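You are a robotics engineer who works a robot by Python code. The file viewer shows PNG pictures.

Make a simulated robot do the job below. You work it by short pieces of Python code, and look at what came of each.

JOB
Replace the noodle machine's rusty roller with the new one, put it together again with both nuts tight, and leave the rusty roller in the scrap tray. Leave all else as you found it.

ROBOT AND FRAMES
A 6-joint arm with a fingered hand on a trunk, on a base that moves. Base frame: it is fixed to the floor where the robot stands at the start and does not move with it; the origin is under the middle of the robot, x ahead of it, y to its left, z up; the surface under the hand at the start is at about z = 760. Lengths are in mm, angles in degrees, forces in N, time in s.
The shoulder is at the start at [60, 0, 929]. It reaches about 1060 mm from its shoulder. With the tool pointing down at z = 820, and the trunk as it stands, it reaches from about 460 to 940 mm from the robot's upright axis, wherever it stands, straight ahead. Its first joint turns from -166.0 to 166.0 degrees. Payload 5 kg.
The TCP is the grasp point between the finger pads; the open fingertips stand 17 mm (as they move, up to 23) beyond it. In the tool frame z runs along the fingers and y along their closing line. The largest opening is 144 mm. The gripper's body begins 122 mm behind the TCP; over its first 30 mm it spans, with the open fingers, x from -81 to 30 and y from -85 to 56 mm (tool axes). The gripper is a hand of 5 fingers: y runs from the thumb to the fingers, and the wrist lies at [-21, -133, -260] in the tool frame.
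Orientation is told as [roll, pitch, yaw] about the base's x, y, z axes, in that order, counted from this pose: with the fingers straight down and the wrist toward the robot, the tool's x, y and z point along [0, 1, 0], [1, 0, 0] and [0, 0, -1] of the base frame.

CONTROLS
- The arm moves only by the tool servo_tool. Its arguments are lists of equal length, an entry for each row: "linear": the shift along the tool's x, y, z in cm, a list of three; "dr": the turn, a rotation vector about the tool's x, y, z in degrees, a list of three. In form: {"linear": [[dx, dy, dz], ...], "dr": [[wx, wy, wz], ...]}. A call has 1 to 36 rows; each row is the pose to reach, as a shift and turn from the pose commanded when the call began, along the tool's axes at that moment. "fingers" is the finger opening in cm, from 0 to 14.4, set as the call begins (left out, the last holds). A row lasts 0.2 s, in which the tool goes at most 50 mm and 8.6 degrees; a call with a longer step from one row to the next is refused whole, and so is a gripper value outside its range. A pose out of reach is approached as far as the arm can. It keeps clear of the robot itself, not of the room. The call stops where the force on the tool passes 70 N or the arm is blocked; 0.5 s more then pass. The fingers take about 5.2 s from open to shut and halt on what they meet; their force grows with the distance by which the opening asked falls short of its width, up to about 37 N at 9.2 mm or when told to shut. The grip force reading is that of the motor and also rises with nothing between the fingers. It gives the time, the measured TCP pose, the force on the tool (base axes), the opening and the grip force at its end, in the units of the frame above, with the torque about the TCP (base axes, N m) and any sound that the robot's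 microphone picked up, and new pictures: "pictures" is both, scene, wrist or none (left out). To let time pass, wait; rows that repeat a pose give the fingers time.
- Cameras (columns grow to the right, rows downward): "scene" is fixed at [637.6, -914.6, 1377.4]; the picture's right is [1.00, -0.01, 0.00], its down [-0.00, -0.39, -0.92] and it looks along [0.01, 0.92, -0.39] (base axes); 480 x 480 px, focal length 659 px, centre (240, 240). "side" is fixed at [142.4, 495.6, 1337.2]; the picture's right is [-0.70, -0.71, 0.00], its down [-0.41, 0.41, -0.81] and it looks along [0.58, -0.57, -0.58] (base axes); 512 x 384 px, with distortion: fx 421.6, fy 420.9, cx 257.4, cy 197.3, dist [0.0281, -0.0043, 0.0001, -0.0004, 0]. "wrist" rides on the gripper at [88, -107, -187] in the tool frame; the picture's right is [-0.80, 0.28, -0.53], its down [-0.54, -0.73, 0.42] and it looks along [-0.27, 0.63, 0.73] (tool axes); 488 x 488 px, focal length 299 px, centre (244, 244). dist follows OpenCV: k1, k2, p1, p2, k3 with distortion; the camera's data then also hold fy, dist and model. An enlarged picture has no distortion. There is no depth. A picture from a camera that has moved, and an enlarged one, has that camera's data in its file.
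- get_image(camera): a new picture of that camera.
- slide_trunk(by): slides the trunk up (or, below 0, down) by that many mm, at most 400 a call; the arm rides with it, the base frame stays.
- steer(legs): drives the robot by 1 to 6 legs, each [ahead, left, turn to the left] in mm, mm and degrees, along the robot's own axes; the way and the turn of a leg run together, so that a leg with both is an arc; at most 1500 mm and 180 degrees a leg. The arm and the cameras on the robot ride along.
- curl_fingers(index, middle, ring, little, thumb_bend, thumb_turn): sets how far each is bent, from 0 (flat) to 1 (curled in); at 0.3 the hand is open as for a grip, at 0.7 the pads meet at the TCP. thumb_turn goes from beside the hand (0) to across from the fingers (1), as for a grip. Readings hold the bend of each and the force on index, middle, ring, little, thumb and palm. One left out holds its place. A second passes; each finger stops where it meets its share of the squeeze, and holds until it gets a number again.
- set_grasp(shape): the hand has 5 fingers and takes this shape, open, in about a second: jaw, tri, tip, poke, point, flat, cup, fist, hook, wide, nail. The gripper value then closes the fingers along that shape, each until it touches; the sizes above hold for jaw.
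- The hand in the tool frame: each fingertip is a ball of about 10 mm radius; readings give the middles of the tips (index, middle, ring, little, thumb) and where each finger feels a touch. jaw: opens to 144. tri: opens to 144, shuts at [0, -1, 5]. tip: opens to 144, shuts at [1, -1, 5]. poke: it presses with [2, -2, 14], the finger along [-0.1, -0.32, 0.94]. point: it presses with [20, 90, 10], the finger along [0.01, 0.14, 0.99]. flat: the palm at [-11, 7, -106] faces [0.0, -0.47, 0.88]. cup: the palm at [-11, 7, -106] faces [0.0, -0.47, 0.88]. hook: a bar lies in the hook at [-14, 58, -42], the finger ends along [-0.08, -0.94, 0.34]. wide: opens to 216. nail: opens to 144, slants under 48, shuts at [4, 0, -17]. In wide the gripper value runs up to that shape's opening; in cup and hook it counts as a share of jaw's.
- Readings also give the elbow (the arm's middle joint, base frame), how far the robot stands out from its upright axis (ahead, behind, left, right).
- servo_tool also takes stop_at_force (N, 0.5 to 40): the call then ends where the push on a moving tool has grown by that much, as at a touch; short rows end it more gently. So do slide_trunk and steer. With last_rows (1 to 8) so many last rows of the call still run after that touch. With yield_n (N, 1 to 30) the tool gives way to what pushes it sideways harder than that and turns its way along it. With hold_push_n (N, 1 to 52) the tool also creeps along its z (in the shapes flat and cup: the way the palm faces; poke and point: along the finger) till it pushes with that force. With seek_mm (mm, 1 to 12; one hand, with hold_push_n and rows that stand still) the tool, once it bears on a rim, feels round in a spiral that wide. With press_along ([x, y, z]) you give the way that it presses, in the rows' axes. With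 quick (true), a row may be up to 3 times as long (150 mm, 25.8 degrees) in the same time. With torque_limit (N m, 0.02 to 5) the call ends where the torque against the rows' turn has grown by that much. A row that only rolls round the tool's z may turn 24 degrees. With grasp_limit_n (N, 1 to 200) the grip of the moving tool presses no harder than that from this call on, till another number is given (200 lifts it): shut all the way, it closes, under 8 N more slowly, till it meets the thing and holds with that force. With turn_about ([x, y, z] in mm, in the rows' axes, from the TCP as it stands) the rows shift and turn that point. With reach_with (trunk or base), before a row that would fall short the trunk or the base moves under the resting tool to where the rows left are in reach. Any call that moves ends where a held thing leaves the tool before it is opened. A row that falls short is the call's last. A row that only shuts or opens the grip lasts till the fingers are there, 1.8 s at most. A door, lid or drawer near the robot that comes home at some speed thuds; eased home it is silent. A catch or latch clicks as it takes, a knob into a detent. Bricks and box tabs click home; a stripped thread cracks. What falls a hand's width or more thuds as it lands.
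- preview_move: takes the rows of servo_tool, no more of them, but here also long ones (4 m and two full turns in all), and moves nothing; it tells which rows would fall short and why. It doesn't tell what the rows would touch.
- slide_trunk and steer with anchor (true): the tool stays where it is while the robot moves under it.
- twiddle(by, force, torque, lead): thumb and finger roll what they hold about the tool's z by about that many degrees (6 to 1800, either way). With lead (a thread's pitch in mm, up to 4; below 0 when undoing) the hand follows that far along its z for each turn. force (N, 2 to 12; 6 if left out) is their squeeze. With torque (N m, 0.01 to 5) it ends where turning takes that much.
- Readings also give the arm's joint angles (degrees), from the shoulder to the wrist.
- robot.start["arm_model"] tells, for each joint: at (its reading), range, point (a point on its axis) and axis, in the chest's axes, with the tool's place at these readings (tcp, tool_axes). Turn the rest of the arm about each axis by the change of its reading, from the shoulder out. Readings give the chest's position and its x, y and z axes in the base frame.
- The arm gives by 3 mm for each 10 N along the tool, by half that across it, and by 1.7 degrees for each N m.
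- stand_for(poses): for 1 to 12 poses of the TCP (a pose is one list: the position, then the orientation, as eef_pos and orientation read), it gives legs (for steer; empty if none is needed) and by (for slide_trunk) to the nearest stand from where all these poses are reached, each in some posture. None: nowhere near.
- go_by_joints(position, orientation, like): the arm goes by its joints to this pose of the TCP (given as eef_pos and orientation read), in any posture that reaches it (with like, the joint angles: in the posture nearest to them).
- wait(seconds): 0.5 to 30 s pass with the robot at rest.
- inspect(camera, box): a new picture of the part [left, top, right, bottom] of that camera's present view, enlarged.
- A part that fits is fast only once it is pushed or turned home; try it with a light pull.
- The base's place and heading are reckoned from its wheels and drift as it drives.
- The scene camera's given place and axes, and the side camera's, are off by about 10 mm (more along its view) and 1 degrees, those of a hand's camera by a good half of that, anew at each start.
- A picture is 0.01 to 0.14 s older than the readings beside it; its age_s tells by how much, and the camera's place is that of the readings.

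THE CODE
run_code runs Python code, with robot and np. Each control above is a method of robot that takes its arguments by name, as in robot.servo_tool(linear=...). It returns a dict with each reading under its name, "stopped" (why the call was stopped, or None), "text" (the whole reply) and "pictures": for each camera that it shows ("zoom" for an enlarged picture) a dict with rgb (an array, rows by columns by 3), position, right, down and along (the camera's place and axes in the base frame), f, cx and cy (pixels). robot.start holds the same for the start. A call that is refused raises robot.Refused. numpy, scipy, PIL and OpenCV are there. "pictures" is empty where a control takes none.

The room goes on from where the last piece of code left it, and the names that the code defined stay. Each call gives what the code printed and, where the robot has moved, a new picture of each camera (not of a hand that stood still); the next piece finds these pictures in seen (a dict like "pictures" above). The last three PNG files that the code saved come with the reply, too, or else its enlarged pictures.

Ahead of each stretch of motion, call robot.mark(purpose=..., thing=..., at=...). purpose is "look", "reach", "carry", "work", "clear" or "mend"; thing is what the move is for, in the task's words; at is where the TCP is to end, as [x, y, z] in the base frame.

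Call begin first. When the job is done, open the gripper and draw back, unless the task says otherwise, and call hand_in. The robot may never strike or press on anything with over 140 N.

Request:
begin()

```text
The code runs in /workdir/runs/start0.
time: 0.0
eef_pos: [533.3, -74.0, 1067.0]
orientation: [0.0, 0.0, -0.1]
wrist_force: [-0.2, 0.0, 0.3]
moment: [0.0, -0.03, -0.02]
width: 143.7
grip_force: 0.0
shape: jaw
bend: [0.3, 0.3, 0.3, 0.3, 0.3, 0.97]
finger forces: [0.0, 0.0, 0.0, 0.2, 0.0, 0.2]
fingertips: [[9.6, 81.3, 5.1], [-16.3, 81.8, 5.8], [-39.3, 83.5, -0.2], [-60.5, 79.9, -26.0], [0.0, -83.0, 3.2]]
joint angles: [15.6, -15.5, 0.0, 104.5, -6.4, 65.1, -36.7]
elbow: [4.3, 16.4, 1278.5]
trunk travel left (down, up): [-338.0, 252.0]
robot x, y, heading: [-1.8, 2.5, -0.2]
stands out: [641.0, 319.0, 319.0, 319.0]
chest position: [1.1, 0.4, 928.5]
chest axes: [[1.0, 0.0, -0.0004], [0.0, 1.0, -0.0002], [0.0004, 0.0002, 1.0]]
at 0 s; pictures: scene, wrist, side
```

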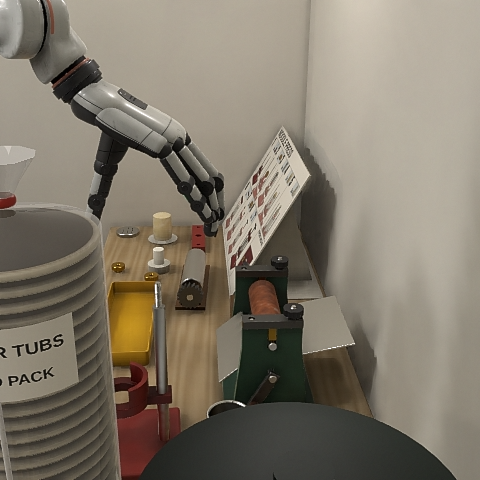

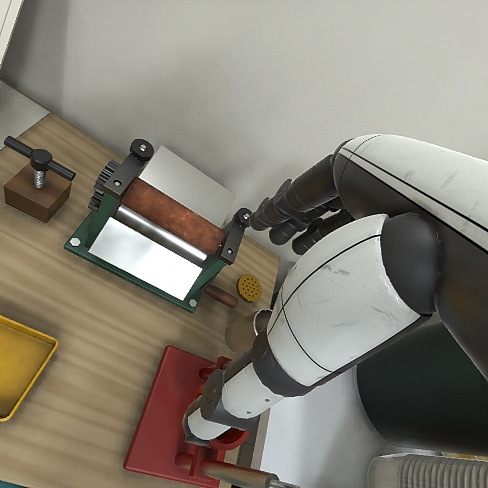

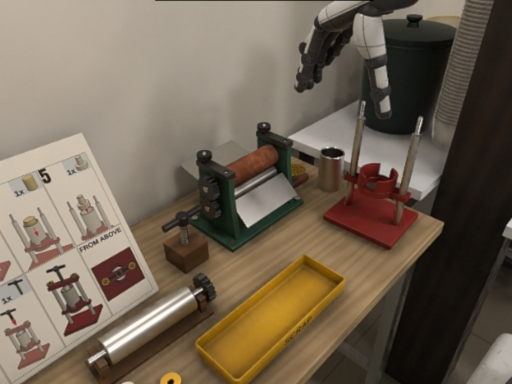

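```python
from PIL import Image
import json
print({k:v for k,v in robot.start.items() if k not in('pictures','text')})
def save(p,name,scale=1):
    im=Image.fromarray(np.asarray(p['rgb']).astype('uint8'))
    if scale!=1: im=im.resize((int(im.width*scale),int(im.height*scale)),Image.LANCZOS)
    im.save(name)
def zoom(cam,box,name,scale=1):
    r=robot.inspect(camera=cam,box=box)
    p=r['pictures']['zoom']
    save(p,name,scale)
    return p
z1=zoom('side',[180,110,320,250],'z1.png',2)
z2=zoom('scene',[215,245,355,385],'z2.png',2)
z3=zoom('wrist',[60,120,270,330],'z3.png',2)
print({k:(v if k!='rgb' else v.shape) for k,v in z1.items()})
```

```text
{'stopped': None, 'time': 0.0, 'eef_pos': [533.3, -74.0, 1067.0], 'orientation': [0.0, 0.0, -0.1], 'wrist_force': [-0.2, 0.0, 0.3], 'moment': [0.0, -0.03, -0.02], 'width': 143.7, 'grip_force': 0.0, 'shape': 'jaw', 'bend': [0.3, 0.3, 0.3, 0.3, 0.3, 0.97], 'finger forces': [0.0, 0.0, 0.0, 0.2, 0.0, 0.2], 'fingertips': [[9.6, 81.3, 5.1], [-16.3, 81.8, 5.8], [-39.3, 83.5, -0.2], [-60.5, 79.9, -26.0], [0.0, -83.0, 3.2]], 'joint angles': [15.6, -15.5, 0.0, 104.5, -6.4, 65.1, -36.7], 'elbow': [4.3, 16.4, 1278.5], 'trunk travel left (down, up)': [-338.0, 252.0], 'robot x, y, heading': [-1.8, 2.5, -0.2], 'stands out': [641.0, 319.0, 319.0, 319.0], 'chest position': [1.1, 0.4, 928.5], 'chest axes': [[1.0, 0.0, -0.0004], [0.0, 1.0, -0.0002], [0.0004, 0.0002, 1.0]], 'arm_model': {'at': [15.56, -15.49, 0.0, 104.5, -6.41, 65.1, -36.7], 'range': [[-164.0, 164.0], [-84.0, 118.0], [0.0, 0.0], [2.0, 147.0], [-164.0, 164.0], [-164.0, 164.0], [-172.0, 172.0]], 'point': [[59.7, -0.2, -171.4], [59.6, -0.2, 0.3], [32.3, 7.4, 102.5], [4.8, 14.9, 351.6], [130.6, -20.1, 393.0], [399.3, -95.0, 397.9], [441.5, -95.0, 342.0]], 'axis': [[0.0004, 0.0002,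 -1.0], [0.2683, 0.9633, 0.0003], [0.0, 0.0, 0.0], [0.2683, 0.9633, 0.0003], [0.9632, -0.2683, 0.0176], [0.7143, 0.6944, -0.0875], [0.6022, 0.0003, -0.7984]], 'slides': [False, False, False, False, False, False, False], 'tcp': [532.7, -73.6, 137.8], 'tool_axes': [[-0.0001, 1.0, 0.0003], [1.0, 0.0001, 0.0005], [0.0005, 0.0003, -1.0]]}}
{'position': array([ 142.4,  495.6, 1337.2]), 'right': array([-0.7002, -0.714 ,  0.    ]), 'down': array([-0.4141,  0.4061, -0.8146]), 'along': array([ 0.5816, -0.5704, -0.58  ]), 'f': 1155.5, 'cx': 276.1, 'cy': 239.4, 'age_s': 0.035, 'rgb': (384, 512, 3)}
at 0 s; pictures: z1.png, z2.png, z3.png
```

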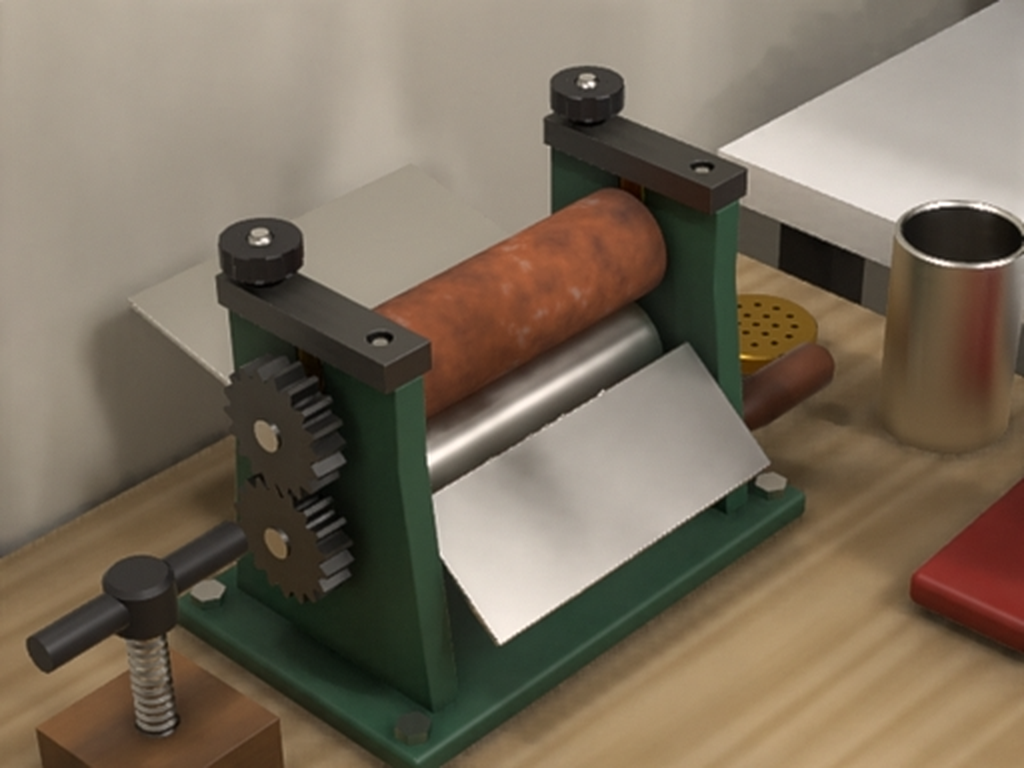

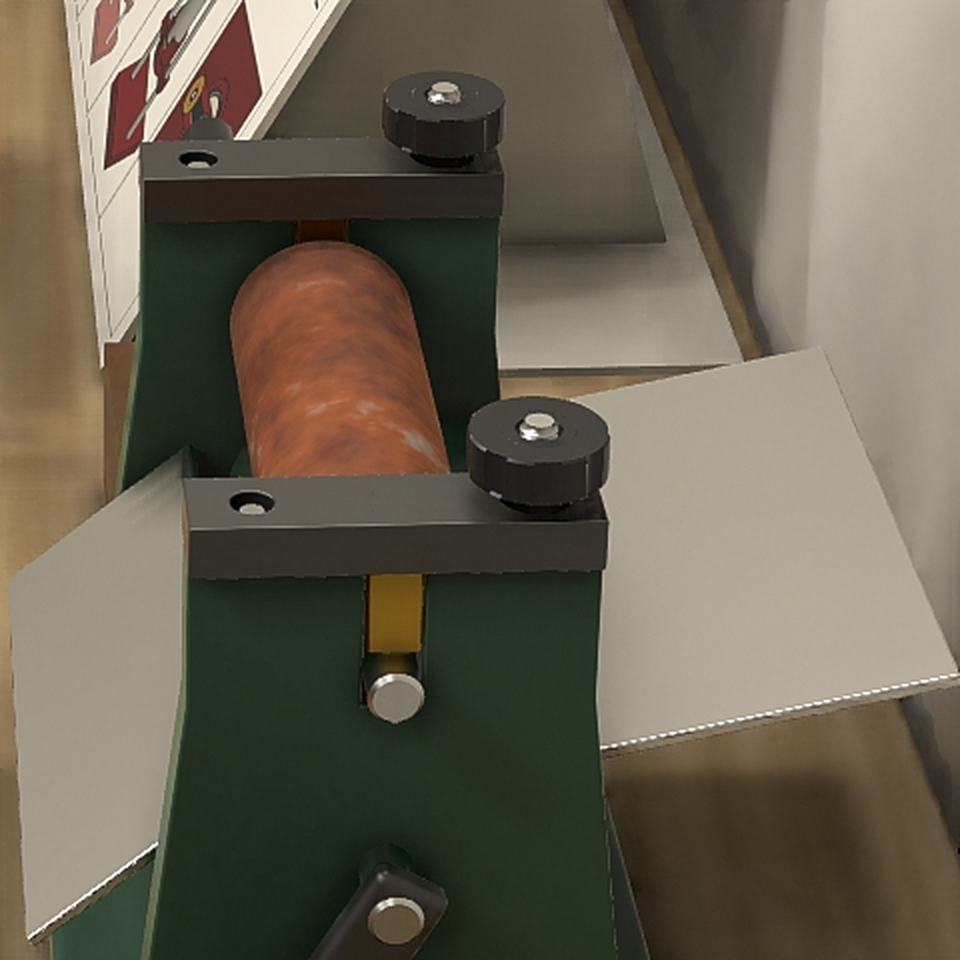

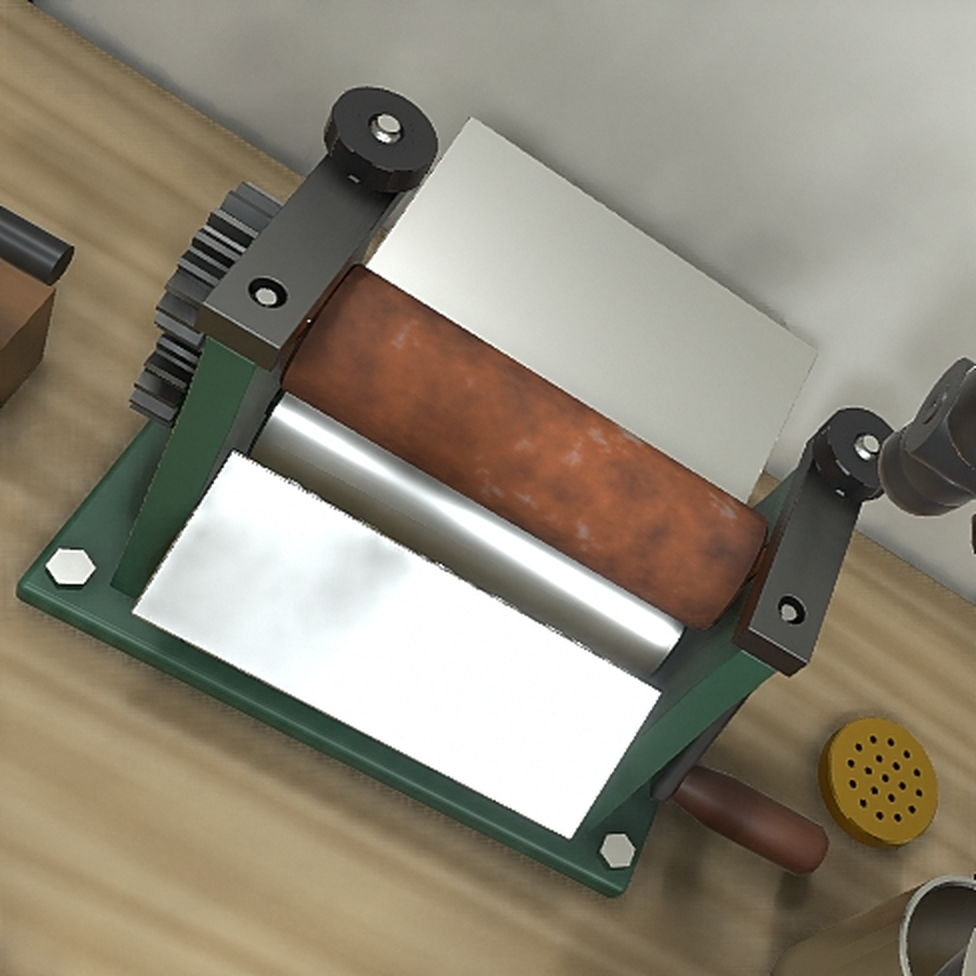

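```python
z4=zoom('side',[70,250,240,384],'z1.png',2)
z5=zoom('side',[0,130,190,384],'z2.png',2)
z6=zoom('scene',[95,200,255,380],'z3.png',2)
```

```text
at 0 s; pictures: z1.png, z2.png, z3.png
```

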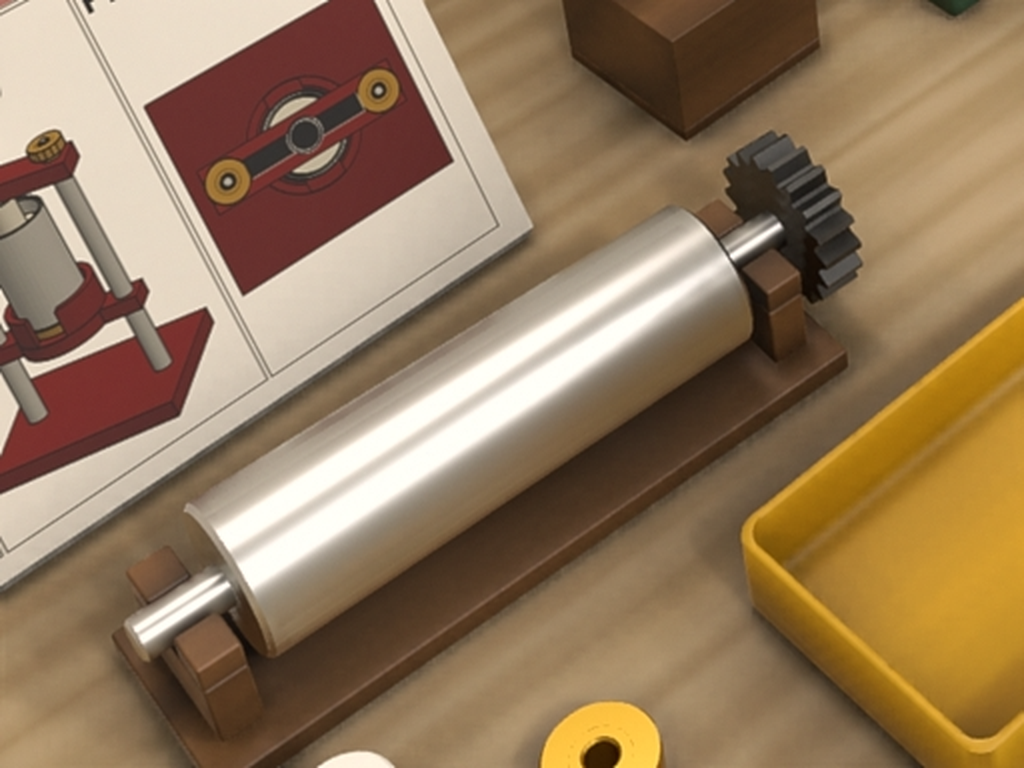

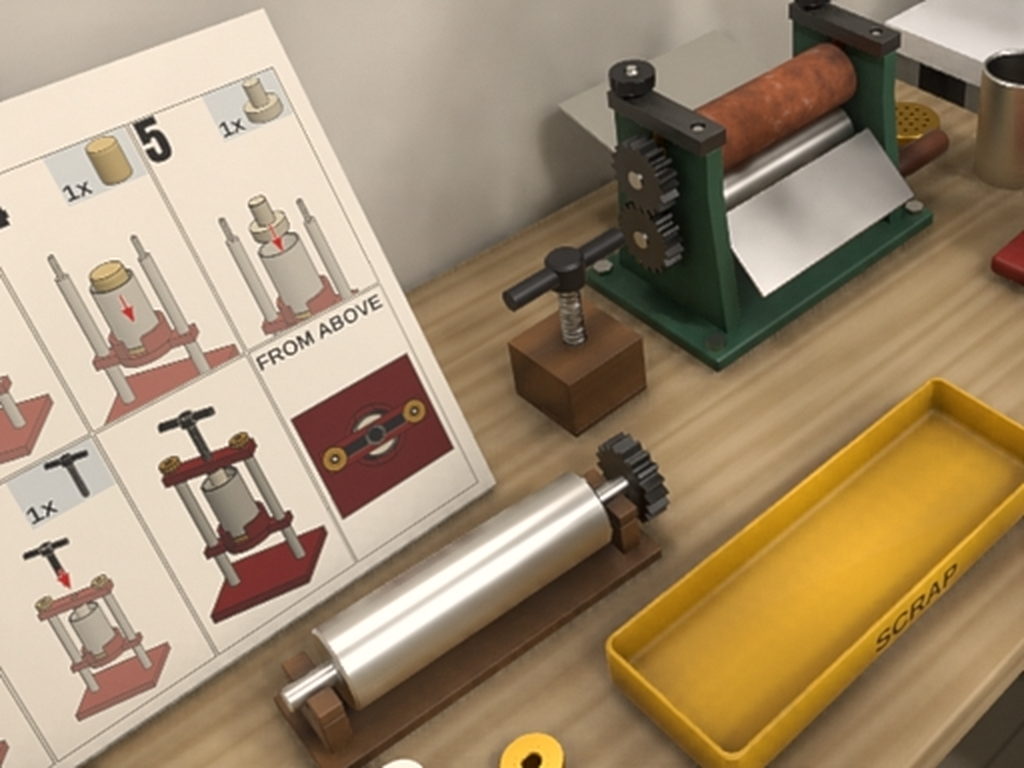

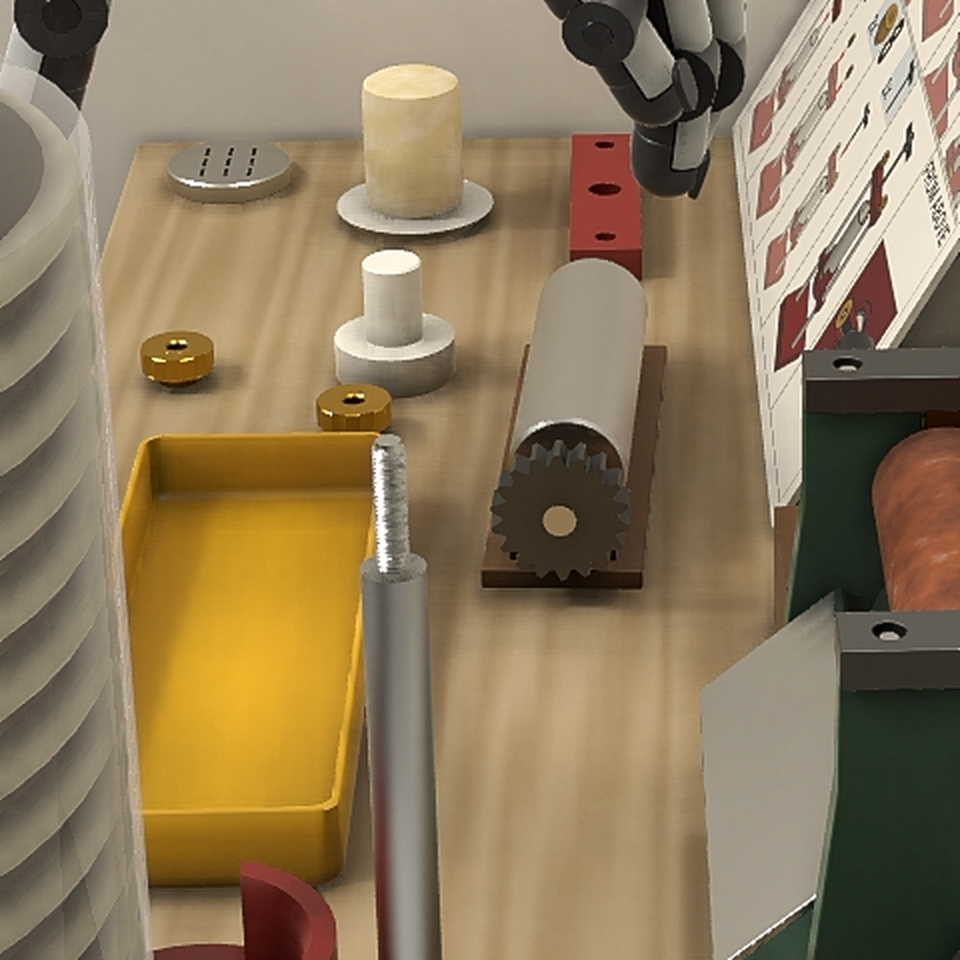

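```python
def ray(p,u,v,s=1):
    # u,v in saved picture (scale s)
    u=(u+0.0)/s; v=(v+0.0)/s
    d=np.array(p['along'])+np.array(p['right'])*(u-p['cx'])/p['f']+np.array(p['down'])*(v-p['cy'])/p.get('fy',p['f'])
    return np.array(p['position'],float), d/np.linalg.norm(d)
def tri(rays):
    A=np.zeros((3,3));b=np.zeros(3)
    for o,d in rays:
        M=np.eye(3)-np.outer(d,d);A+=M;b+=M@o
    x=np.linalg.solve(A,b)
    return x,[round(float(np.linalg.norm(np.cross(x-o,d))),1) for o,d in rays]
def onz(r,z):
    o,d=r; return o+d*(z-o[2])/d[2]
def proj(p,X,s=1):
    v=np.array(X)-p['position']; z=v@p['along']
    return np.array([p['cx']+p['f']*(v@p['right'])/z,p['cy']+p['f']*(v@p['down'])/z])*s
np.set_printoptions(precision=1,suppress=True)
pts={'studL':[(z1,260,234),(z2,444,88),(z3,387,125)],
'studR':[(z1,587,78),(z2,539,421),(z3,869,445)],
'holeL':[(z1,379,338),(z2,198,158),(z3,267,293)],
'holeR':[(z1,702,166),(z2,252,503),(z3,792,609)],
}
for k,v in pts.items():
    print(k,tri([ray(p,a,b,2) for p,a,b in v]))
for z in (z1,z2,z3,z4,z5,z6):
    print({k:(v if k!='rgb' else v.shape) for k,v in z.items()})
print(robot.start['pictures']['wrist']['right'].tolist(),robot.start['pictures']['wrist']['down'].tolist())
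```

```text
studL (array([717.7,  77.7, 941.2]), [3.0, 12.0, 14.3])
studR (array([726.9, -91.3, 940.6]), [3.9, 11.0, 14.1])
holeL (array([659.4,  75. , 923. ]), [3.2, 11.5, 13.8])
holeR (array([668.7, -95.1, 922.4]), [4.0, 10.6, 14.0])
{'position': array([ 142.4,  495.6, 1337.2]), 'right': array([-0.7, -0.7,  0. ]), 'down': array([-0.4,  0.4, -0.8]), 'along': array([ 0.6, -0.6, -0.6]), 'f': 1155.5, 'cx': 276.1, 'cy': 239.4, 'age_s': 0.035, 'rgb': (384, 512, 3)}
{'position': array([ 637.6, -914.6, 1377.4]), 'right': array([ 1., -0.,  0.]), 'down': array([-0. , -0.4, -0.9]), 'along': array([ 0. ,  0.9, -0.4]), 'f': 2260.8, 'cx': 85.7, 'cy': -17.1, 'age_s': 0.038, 'rgb': (480, 480, 3)}
{'position': array([ 427.3,   14.1, 1254.3]), 'right': array([ 0.3, -0.8,  0.5]), 'down': array([-0.7, -0.5, -0.4]), 'along': array([ 0.6, -0.3, -0.7]), 'f': 694.0, 'cx': 427.6, 'cy': 288.2, 'age_s': 0.043, 'rgb': (488, 488, 3)}
{'position': array([ 142.4,  495.6, 1337.2]), 'right': array([-0.7, -0.7,  0. ]), 'down': array([-0.4,  0.4, -0.8]), 'along': array([ 0.6, -0.6, -0.6]), 'f': 1212.9, 'cx': 548.5, 'cy': -151.1, 'age_s': 0.035, 'rgb': (384, 512, 3)}
{'position': array([ 142.4,  495.6, 1337.2]), 'right': array([-0.7, -0.7,  0. ]), 'down': array([-0.4,  0.4, -0.8]), 'along': array([ 0.6, -0.6, -0.6]), 'f': 639.4, 'cx': 396.5, 'cy': 102.1, 'age_s': 0.035, 'rgb': (384, 512, 3)}
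{'position': array([ 637.6, -914.6, 1377.4]), 'right': array([ 1., -0.,  0.]), 'down': array([-0. , -0.4, -0.9]), 'along': array([ 0. ,  0.9, -0.4]), 'f': 1758.4, 'cx': 413.3, 'cy': 106.7, 'age_s': 0.038, 'rgb': (480, 480, 3)}
[0.2855, -0.7962, 0.5335] [-0.7264, -0.5429, -0.4214]
at 0 s; pictures: none, as the robot has not moved
```

```python
f1=zoom('side',[280,20,410,125],'z1.png',2)
f2=zoom('scene',[75,130,245,250],'z2.png',2)
f3=zoom('wrist',[160,160,488,488],'z3.png',2)
from scipy.spatial.transform import Rotation as Rot
R0=np.array([[0,1,0],[1,0,0],[0,0,-1]],float).T
def Rof(o): return Rot.from_euler('xyz',o,degrees=True).as_matrix()@R0
def oof(R): return Rot.from_matrix(R@R0.T).as_euler('xyz',degrees=True)
S=robot.start
for t in S['fingertips']:
    X=np.array(S['eef_pos'])+Rof(S['orientation'])@np.array(t)
    print(X,proj(f1,X,2),proj(f2,X,2),proj(f3,X,2))
```

```text
[ 614.6  -64.5 1061.9] [155.5 481.6] [808.7 610.6] [292.8 210.9]
[ 615.1  -90.4 1061.2] [222.9 457.2] [808.2 651.5] [354.8 255.4]
[ 616.7 -113.4 1067.2] [278.7 409.4] [812.8 662.9] [421.2 282.2]
[ 613.1 -134.6 1093. ] [351.9 291.4] [793.  589.3] [526.8 294.6]
[ 450.3  -73.9 1063.8] [763.3 662. ] [124.  618.7] [124.7 807.1]
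at 0 s; pictures: z1.png, z2.png, z3.png
```

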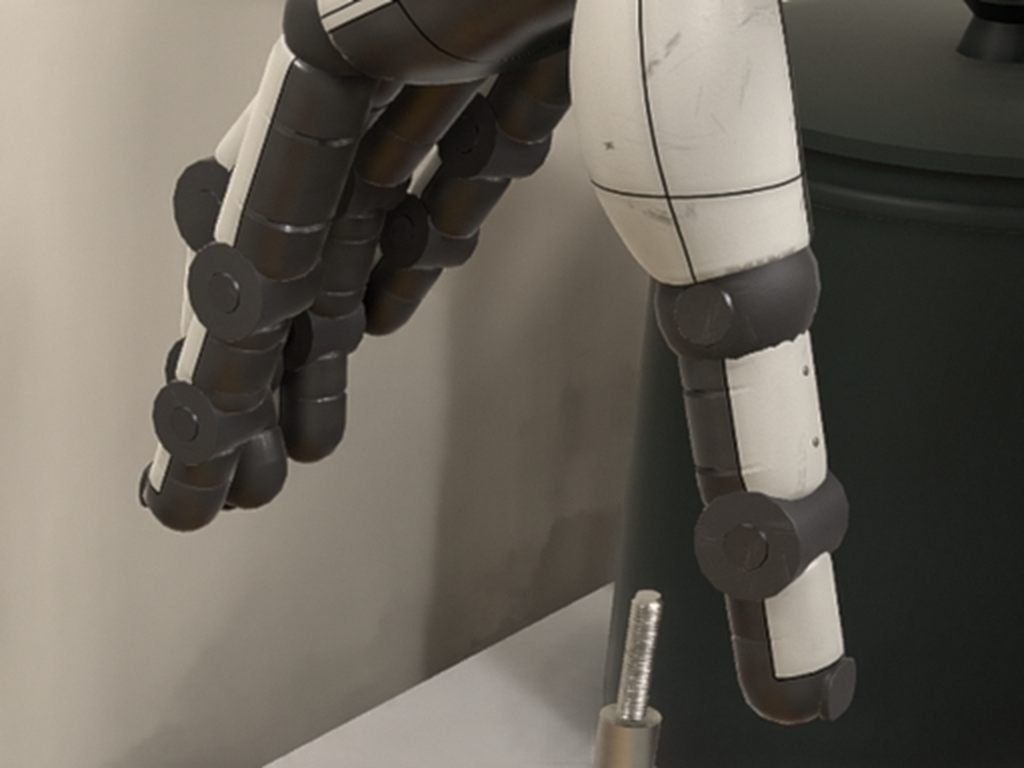

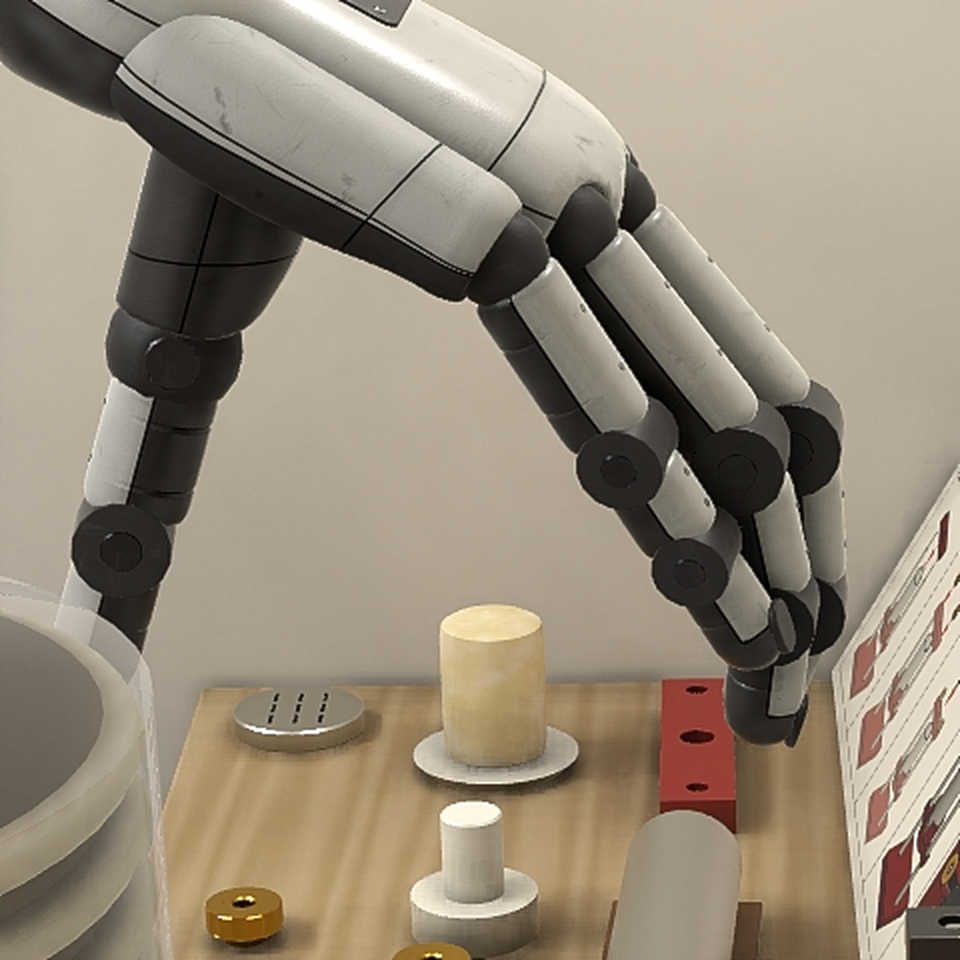

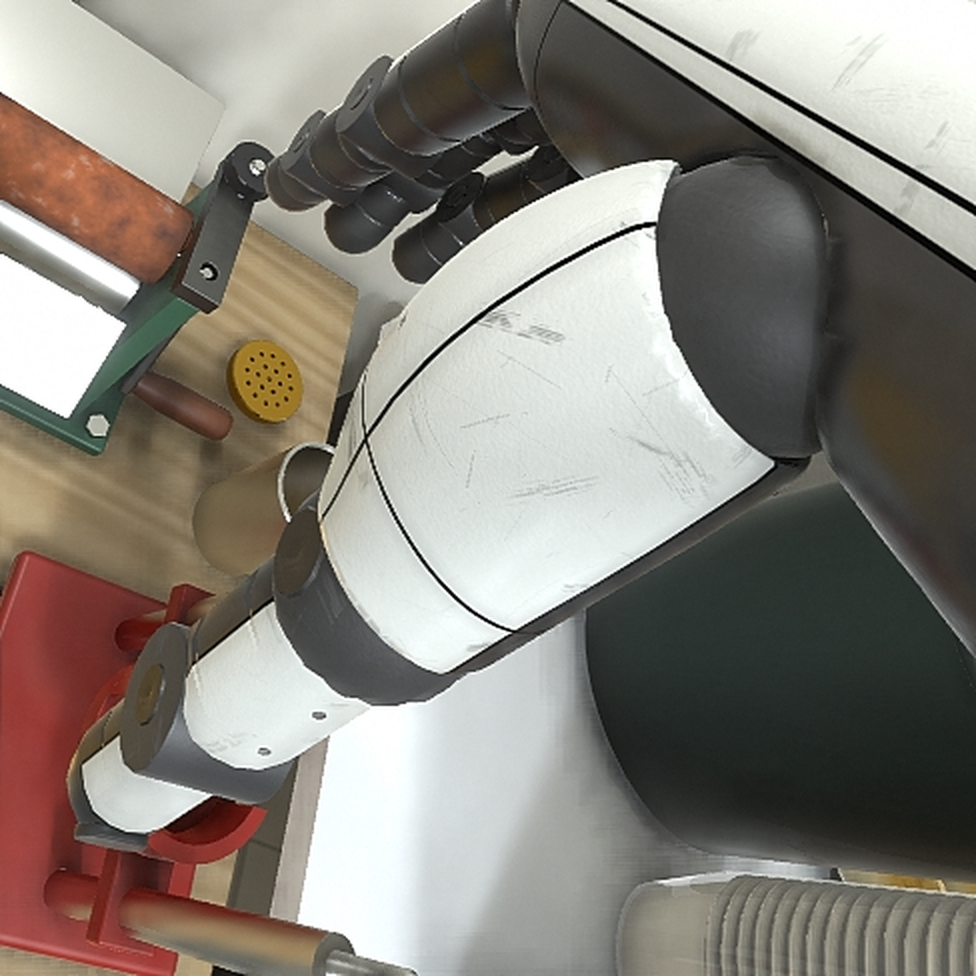

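```python
g1=zoom('wrist',[0,100,200,300],'z1.png',2)
g2=zoom('wrist',[0,250,238,488],'z2.png',2)
g3=zoom('side',[190,184,456,384],'z3.png',2)
```

```text
at 0 s; pictures: z1.png, z2.png, z3.png
```

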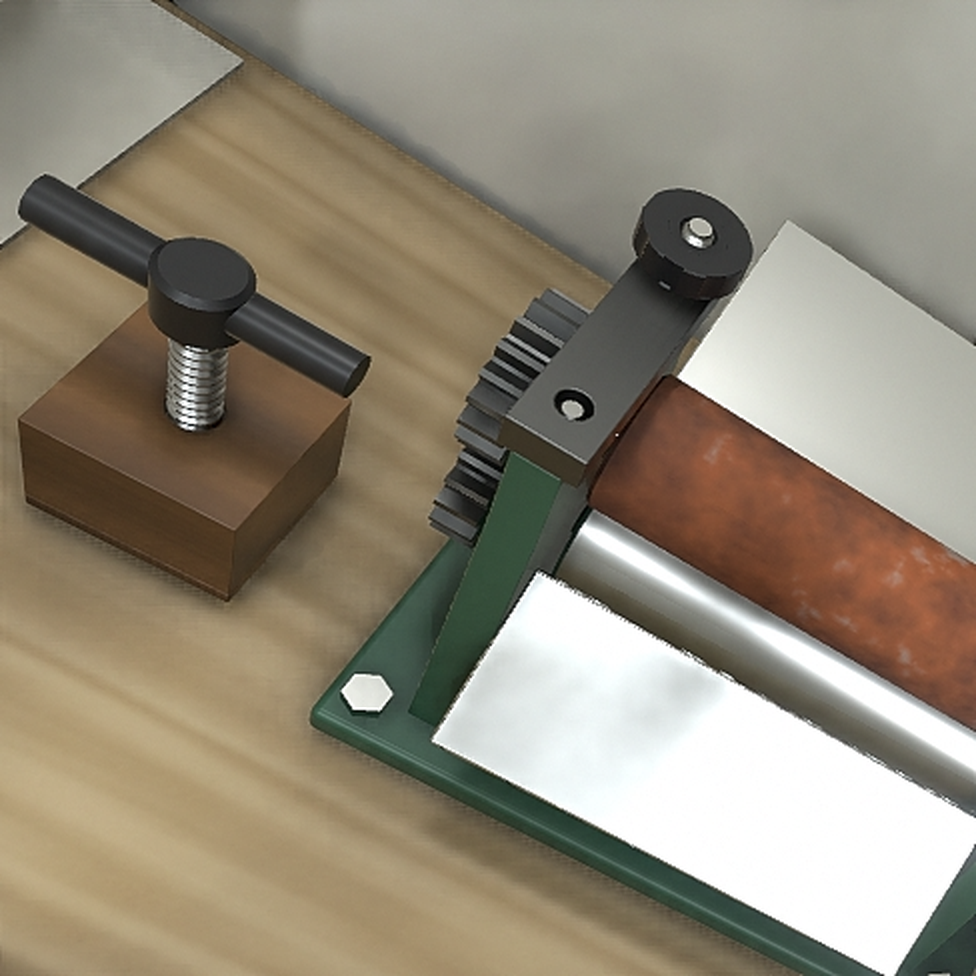

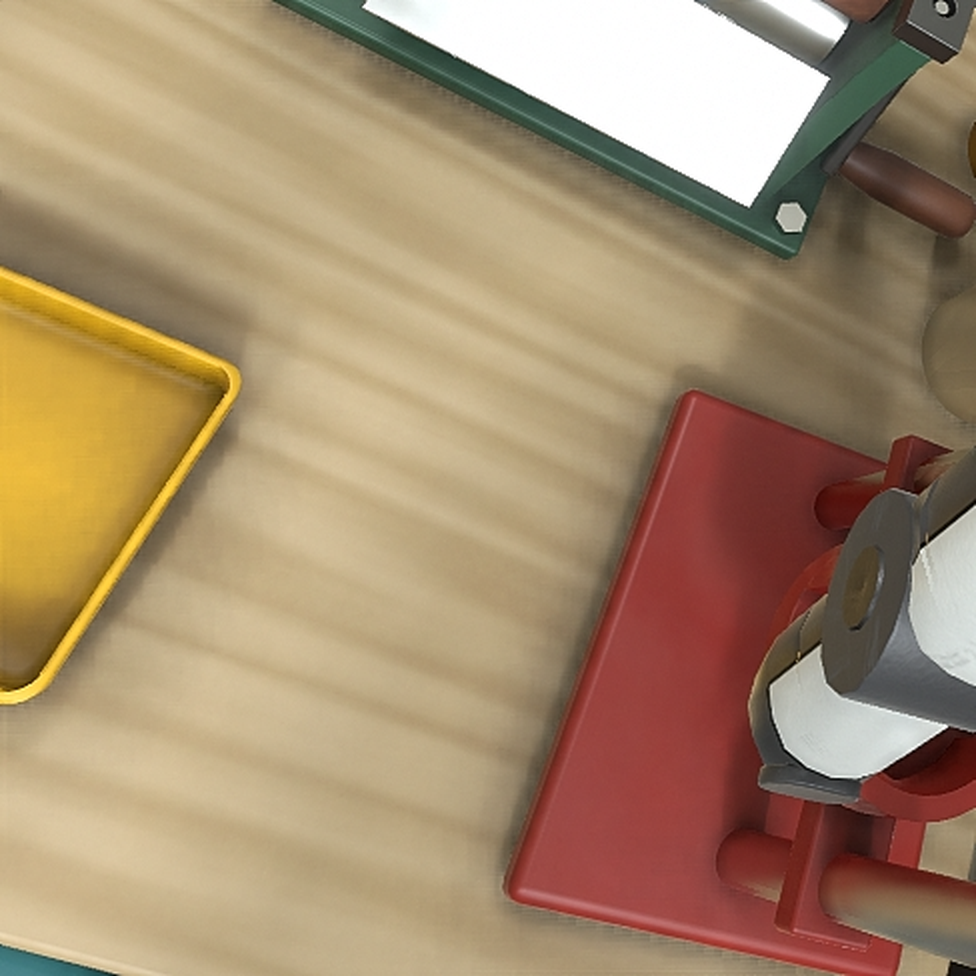

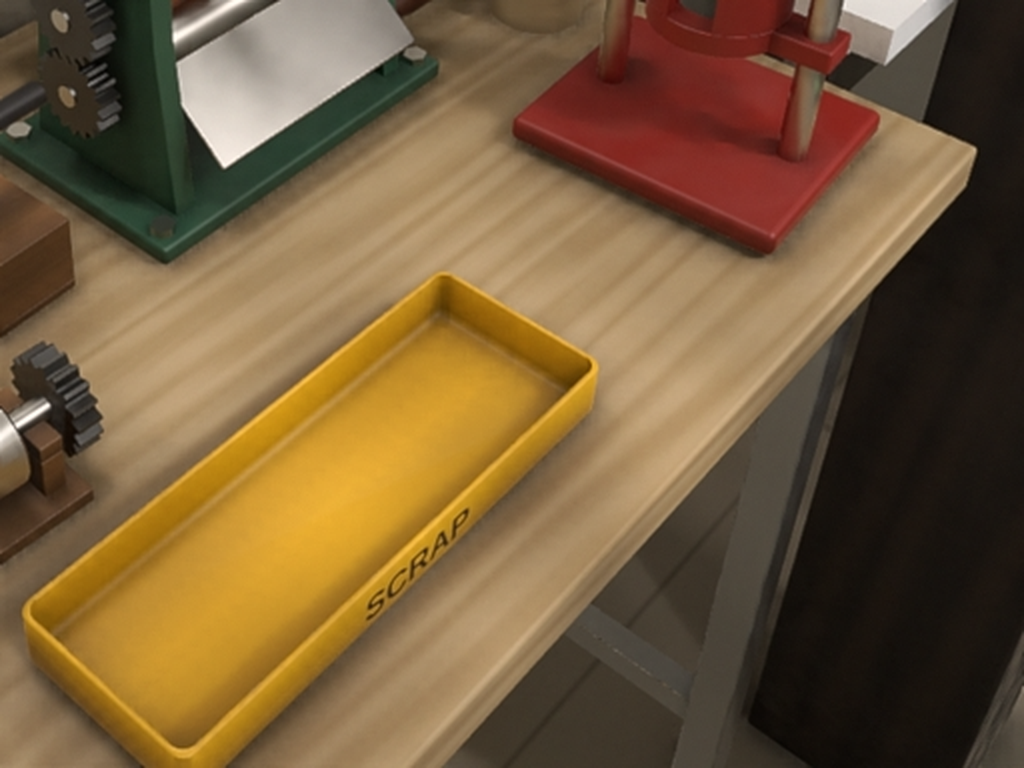

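```python
h1=zoom('side',[180,145,265,225],'z1.png',2)
h2=zoom('scene',[235,290,315,370],'z2.png',2)
h3=zoom('wrist',[80,130,170,220],'z3.png',2)
```

```text
at 0 s; pictures: z1.png, z2.png, z3.png
```

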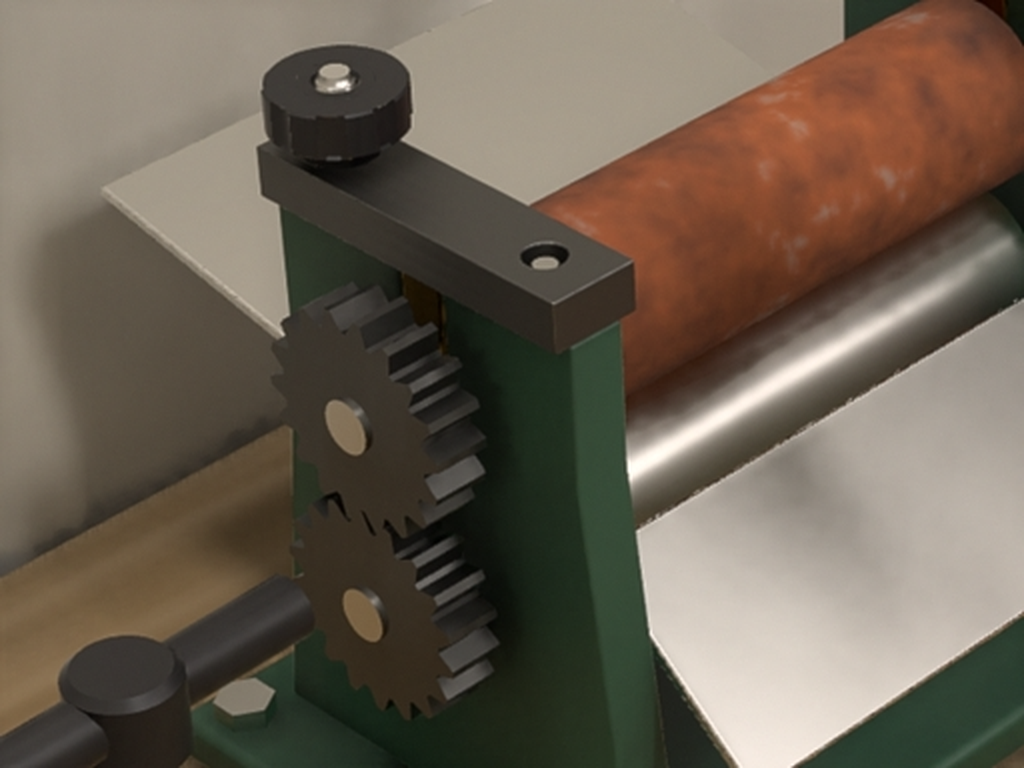

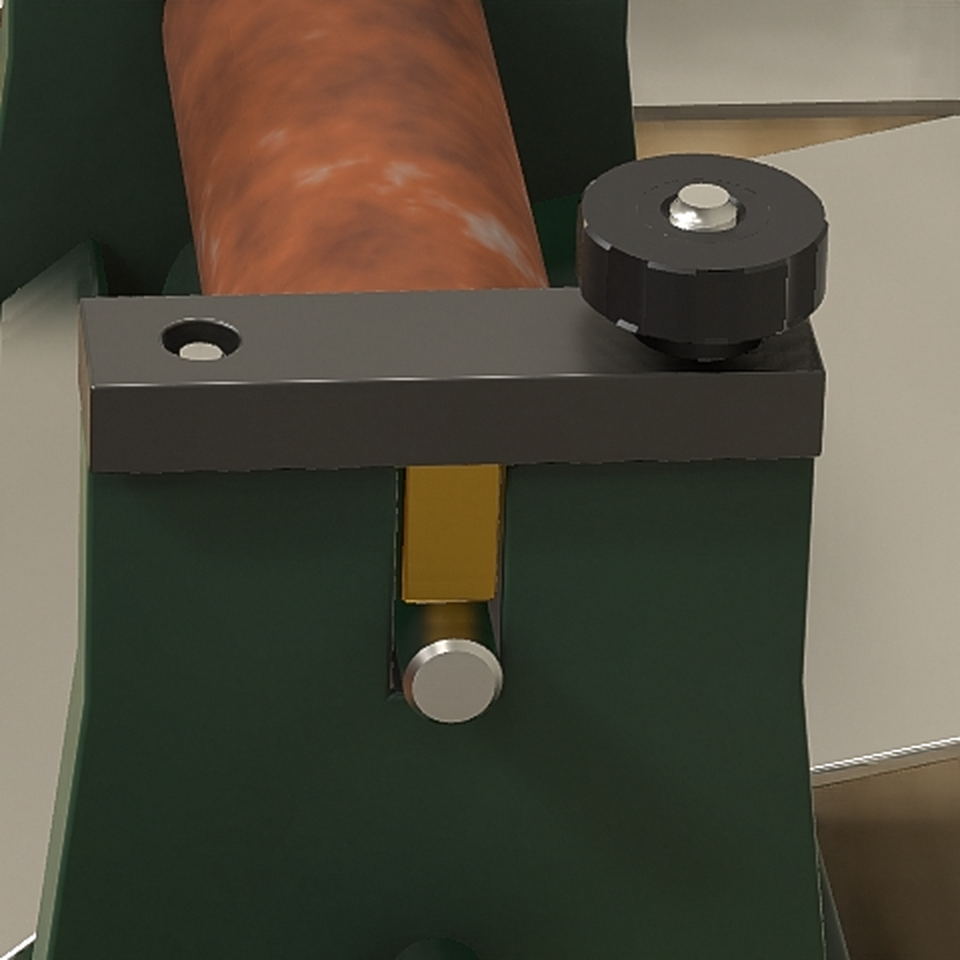

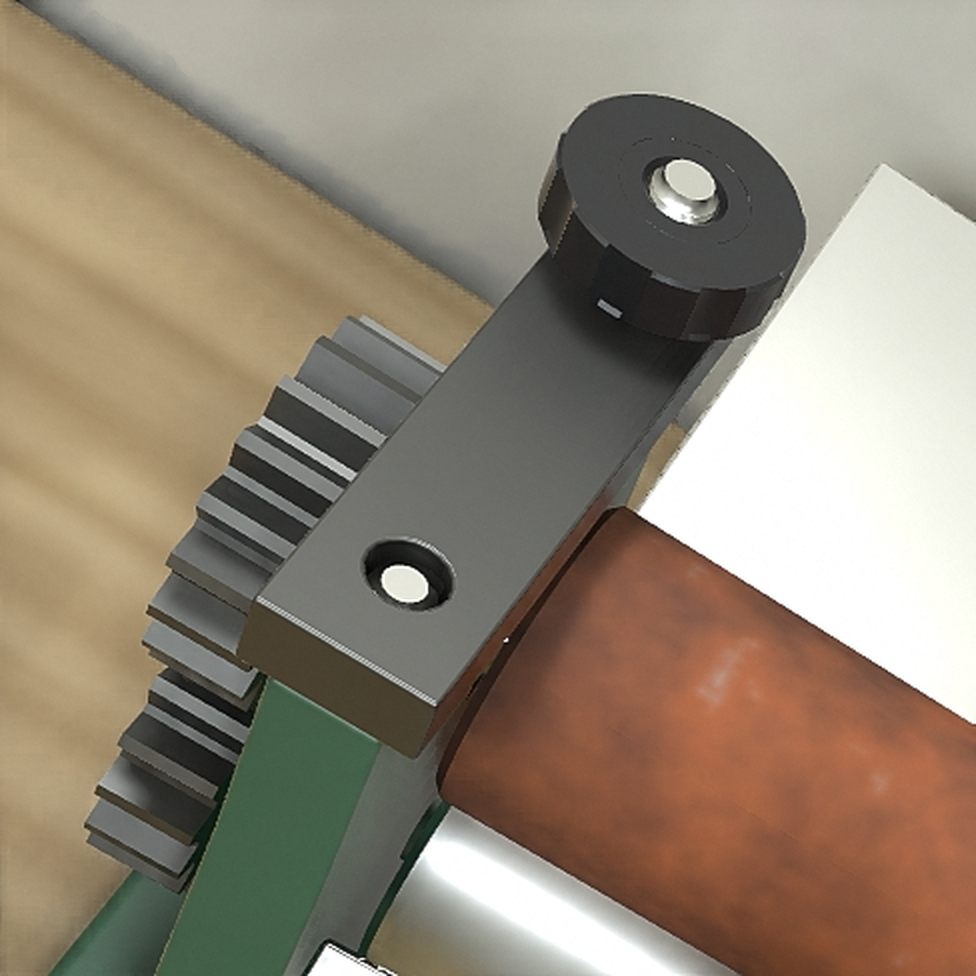

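```python
from scipy.optimize import least_squares
for z in (z1,z4,z5,f1,g3,h1): z['cam']='side'
for z in (z2,z6,f2,h2): z['cam']='scene'
for z in (z3,f3,g1,g2,h3): z['cam']='wrist'
def zoom(cam,box,name,scale=2):
    r=robot.inspect(camera=cam,box=[int(round(b)) for b in box])
    p=r['pictures']['zoom']; p['cam']=cam
    if name: save(p,name,scale)
    return p
OBS=[]  # (pic,u,v,name,sigma_mm)
def ob(name,*l,sig=0.4):
    for p,u,v in l: OBS.append((p,u,v,name,sig))
KNOWN={}
ob('studL',(h1,334,70),(z2,444,88),(h3,689,180))
ob('studR',(z1,587,78),(h2,703,195),(z3,869,445))
ob('holeL',(h1,545,255),(z2,198,158),(h3,408,573))
ob('holeR',(z1,702,166),(h2,201,339),(z3,792,609))
ob('capL_fo',(h1,555,305),(z2,141,143),(h3,255,598))
ob('capL_fi',(h1,633,262),(z2,144,179),(h3,436,706))
ob('capL_fob',(h1,557,353),(h3,237,652))
ob('capL_fib',(h1,634,310),(z2,145,223),(h3,415,758))
ob('capR_fi',(z1,714,186),(h2,80,298),(z3,748,637))
ob('capR_fo',(z1,746,170),(h2,93,387),(z3,809,660))
ob('capR_bo',(h2,825,371))
ob('capR_bi',(z1,545,116))
ob('capL_bo',(h1,258,147))
ob('capL_bi',(z2,503,172))
ob('plateBL',(h1,103,190),(z2,822,347),(h3,882,164))
ob('plateBR',(z1,413,164),(z2,959,673),(z3,817,355))
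ob('chuteL',(z1,501,643),(z2,9,577),(z3,132,610),sig=0.7)
ob('chuteR',(z1,769,463),(z2,28,940),(z3,571,838),sig=0.7)
ob('boltFL',(z1,412,724),(z3,71,566))
ob('boltFR',(z1,771,482),(z3,618,850))
ob('Ttop',(h1,123,667),(g1,203,270),sig=0.6)
ob('trayBR',(g3,443,273),(g2,238,374),(z6,334,808),sig=1.2)
ob('trayFR',(g3,597,365),(g2,30,698),sig=1.5)
ob('trayBL',(g3,25,606),sig=1.2)
ob('trayFL',(g3,181,752),(z6,150,438),sig=1.2)
ob('blockFL',(z5,574,391),(g1,19,420),sig=0.7)
ob('blockFR',(z5,644,339),(g1,234,532),sig=0.7)
ob('blockFRb',(z5,646,385),(g1,229,601),sig=0.8)
ob('blockFLb',(z5,577,434),(g1,25,502),sig=0.8)
ob('bnut1',(z4,601,752),(z6,353,399),sig=0.6)
ob('cradleFR',(z4,846,352),(z6,482,571),sig=0.6)
ob('die',(z1,765,322),(z3,883,778),sig=1)
ob('postB',(f1,647,594),(z6,387,441),sig=0.5)
tipn=['index','middle','ring','little','thumb']
def tips(r): return {n:np.array(r['eef_pos'])+Rof(r['orientation'])@np.array(t) for n,t in zip(tipn,r['fingertips'])}
for n,X in tips(S).items(): KNOWN[n+'0']=X
ob('index0',(f1,186,494),(f3,297,181),sig=1.2)
ob('middle0',(f1,253,475),(f3,353,225),sig=1.2)
ob('ring0',(f1,313,430),(f2,761,710),(f3,419,256),sig=1.2)
ob('little0',(f1,385,305),(f2,745,633),sig=1.2)
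ob('thumb0',(f1,787,675),(f3,119,775),sig=1.2)
CAMS=['scene','side','wrist']
CAL={c:np.zeros(6) for c in CAMS}
def cpose(p,cal=None):
    c=(cal or CAL)[p['cam']]
    M=np.array([p['right'],p['down'],p['along']],float).T
    U,_,Vt=np.linalg.svd(M); M=U@Vt
    return np.array(p['position'],float)+M@c[3:], M@Rot.from_rotvec(np.radians(c[:3])).as_matrix()
def ray(p,u,v,s=2,cal=None):
    o,M=cpose(p,cal)
    d=M@np.array([(u/s-p['cx'])/p['f'],(v/s-p['cy'])/p['f'],1])
    return o,d/np.linalg.norm(d)
def proj(p,X,s=2,cal=None):
    o,M=cpose(p,cal); v=M.T@(np.array(X,float)-o)
    return np.array([p['cx']+p['f']*v[0]/v[2],p['cy']+p['f']*v[1]/v[2]])*s
SAMEZ=[['studL','studR'],['holeL','holeR','capL_fo','capL_fi','capR_fi','capR_fo','capR_bo','capR_bi','capL_bo','capL_bi'],['capL_fob','capL_fib'],['plateBL','plateBR'],['chuteL','chuteR'],['boltFL','boltFR'],['trayBR','trayFR','trayBL','trayFL'],['blockFL','blockFR'],['blockFLb','blockFRb']]
ZKNOWN={'blockFLb':(760,3)}
P={}
def bundle(verbose=True):
    names=sorted({o[3] for o in OBS if o[3] not in KNOWN})
    x0=[CAL[c] for c in CAMS]
    for n in names:
        rs=[ray(p,u,v) for p,u,v,m,s in OBS if m==n]
        x0.append(P[n] if n in P else (tri(rs)[0] if len(rs)>1 else onz(rs[0],850)))
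    x0=np.concatenate(x0)
    def unpack(x):
        cal={c:x[6*i:6*i+6] for i,c in enumerate(CAMS)}
        pp={n:x[18+3*i:21+3*i] for i,n in enumerate(names)}; pp.update(KNOWN)
        return cal,pp
    def res(x):
        cal,pp=unpack(x); r=[]; cache={}
        for p,u,v,n,s in OBS:
            if id(p) not in cache: cache[id(p)]=cpose(p,cal)
            o,M=cache[id(p)]; w=M.T@(pp[n]-o)
            r+= [(w[0]-w[2]*(u/2-p['cx'])/p['f'])/s,(w[1]-w[2]*(v/2-p['cy'])/p['f'])/s]
        for c in CAMS:
            k=0.6 if c=='wrist' else 1
            r+=list(cal[c]/np.array([0.8,0.8,0.8,8,8,14])/k)
        for g in SAMEZ:
            zs=np.array([pp[n][2] for n in g]); r+=list((zs-zs.mean())/0.15)
        for n,(z,s) in ZKNOWN.items(): r.append((pp[n][2]-z)/s)
        return np.array(r)
    sol=least_squares(res,x0,loss='soft_l1',f_scale=2)
    cal,pp=unpack(sol.x); CAL.update(cal); P.update(pp)
    r=res(sol.x)
    cov=np.linalg.inv(sol.jac.T@sol.jac); sd=np.sqrt(np.diag(cov))
    print('cost',sol.cost,{c:np.round(CAL[c],2).tolist() for c in CAMS})
    for i,(p,u,v,n,s) in enumerate(OBS):
        if np.hypot(*r[2*i:2*i+2])>2: print('  big',n,p['cam'],r[2*i:2*i+2]*s)
    if verbose:
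        for i,n in enumerate(names):
            if verbose is True or n in verbose: print(n,pp[n],sd[18+3*i:21+3*i])
bundle()
```

```text
cost 42.32920835303402 {'scene': [0.12, 0.27, -0.12, 8.46, -7.9, -18.39], 'side': [0.09, -0.36, -0.16, -2.42, -1.37, -3.49], 'wrist': [-0.15, 0.14, -0.08, -0.32, 8.01, 3.18]}
  big capR_fi wrist [ 0.5 -1.9]
  big blockFL side [-1.2 -1.6]
  big blockFL wrist [-0.5  2. ]
Ttop [674.3 175.7 871.6] [1.9 1.7 1.6]
blockFL [641.3 202.5 803.9] [2.1 2.  2. ]
blockFLb [642.1 202.7 763.4] [2.2 2.  2.1]
blockFR [646.7 143.8 803.9] [1.9 1.6 2. ]
blockFRb [647.3 143.5 763.4] [2.1 1.7 2.1]
bnut1 [472.7 351.6 778.7] [2.3 2.7 2.2]
boltFL [637.1  92.5 777.6] [1.8 1.4 2. ]
boltFR [ 647.4 -116.4  777.6] [1.7 1.2 2. ]
capL_bi [740.   67.1 923.2] [1.7 1.8 1.1]
capL_bo [738.6  89.4 923.2] [2.1 1.4 1.1]
capL_fi [652.6  63.6 923.2] [1.3 1.1 1.1]
capL_fib [653.   63.4 911.6] [1.3 1.1 1.2]
capL_fo [651.7  84.9 923.2] [1.4 1.2 1.1]
capL_fob [651.8  84.9 911.7] [1.4 1.2 1.2]
capR_bi [747.8 -82.  923.2] [1.8 1.4 1.1]
capR_bo [ 748.5 -103.5  923.2] [1.5 1.6 1.1]
capR_fi [659.4 -86.  923.3] [1.1 0.9 1.1]
capR_fo [ 661.6 -106.5  923.2] [1.1 1.  1.1]
chuteL [618.9  65.  811. ] [1.6 1.3 1.7]
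chuteR [626.6 -90.2 811. ] [1.5 1.1 1.7]
cradleFR [534.  224.4 768.9] [2.  2.  2.1]
die [ 736.7 -211.   777.3] [3.1 2.7 3.5]
holeL [666.   75.  923.3] [1.4 1.2 1.1]
holeR [674.6 -95.5 923.3] [1.1 1.  1.1]
plateBL [822.   74.9 871.4] [2.1 1.5 1.8]
plateBR [829.1 -80.5 871.5] [1.9 1.4 1.8]
postB [ 552.1 -179.2 1022. ] [0.9 1.3 0.8]
studL [726.1  77.9 941.1] [1.6 1.2 1.2]
studR [734.3 -92.3 941. ] [1.3 1.1 1.2]
trayBL [492.3 290.8 791.4] [2.6 2.6 2.1]
trayBR [503.   27.3 791.4] [1.7 1.5 2.1]
trayFL [402.8 288.3 791.4] [2.3 2.7 2.1]
trayFR [413.3  22.4 791.4] [1.9 1.8 2.1]
at 0 s; pictures: none, as the robot has not moved
```

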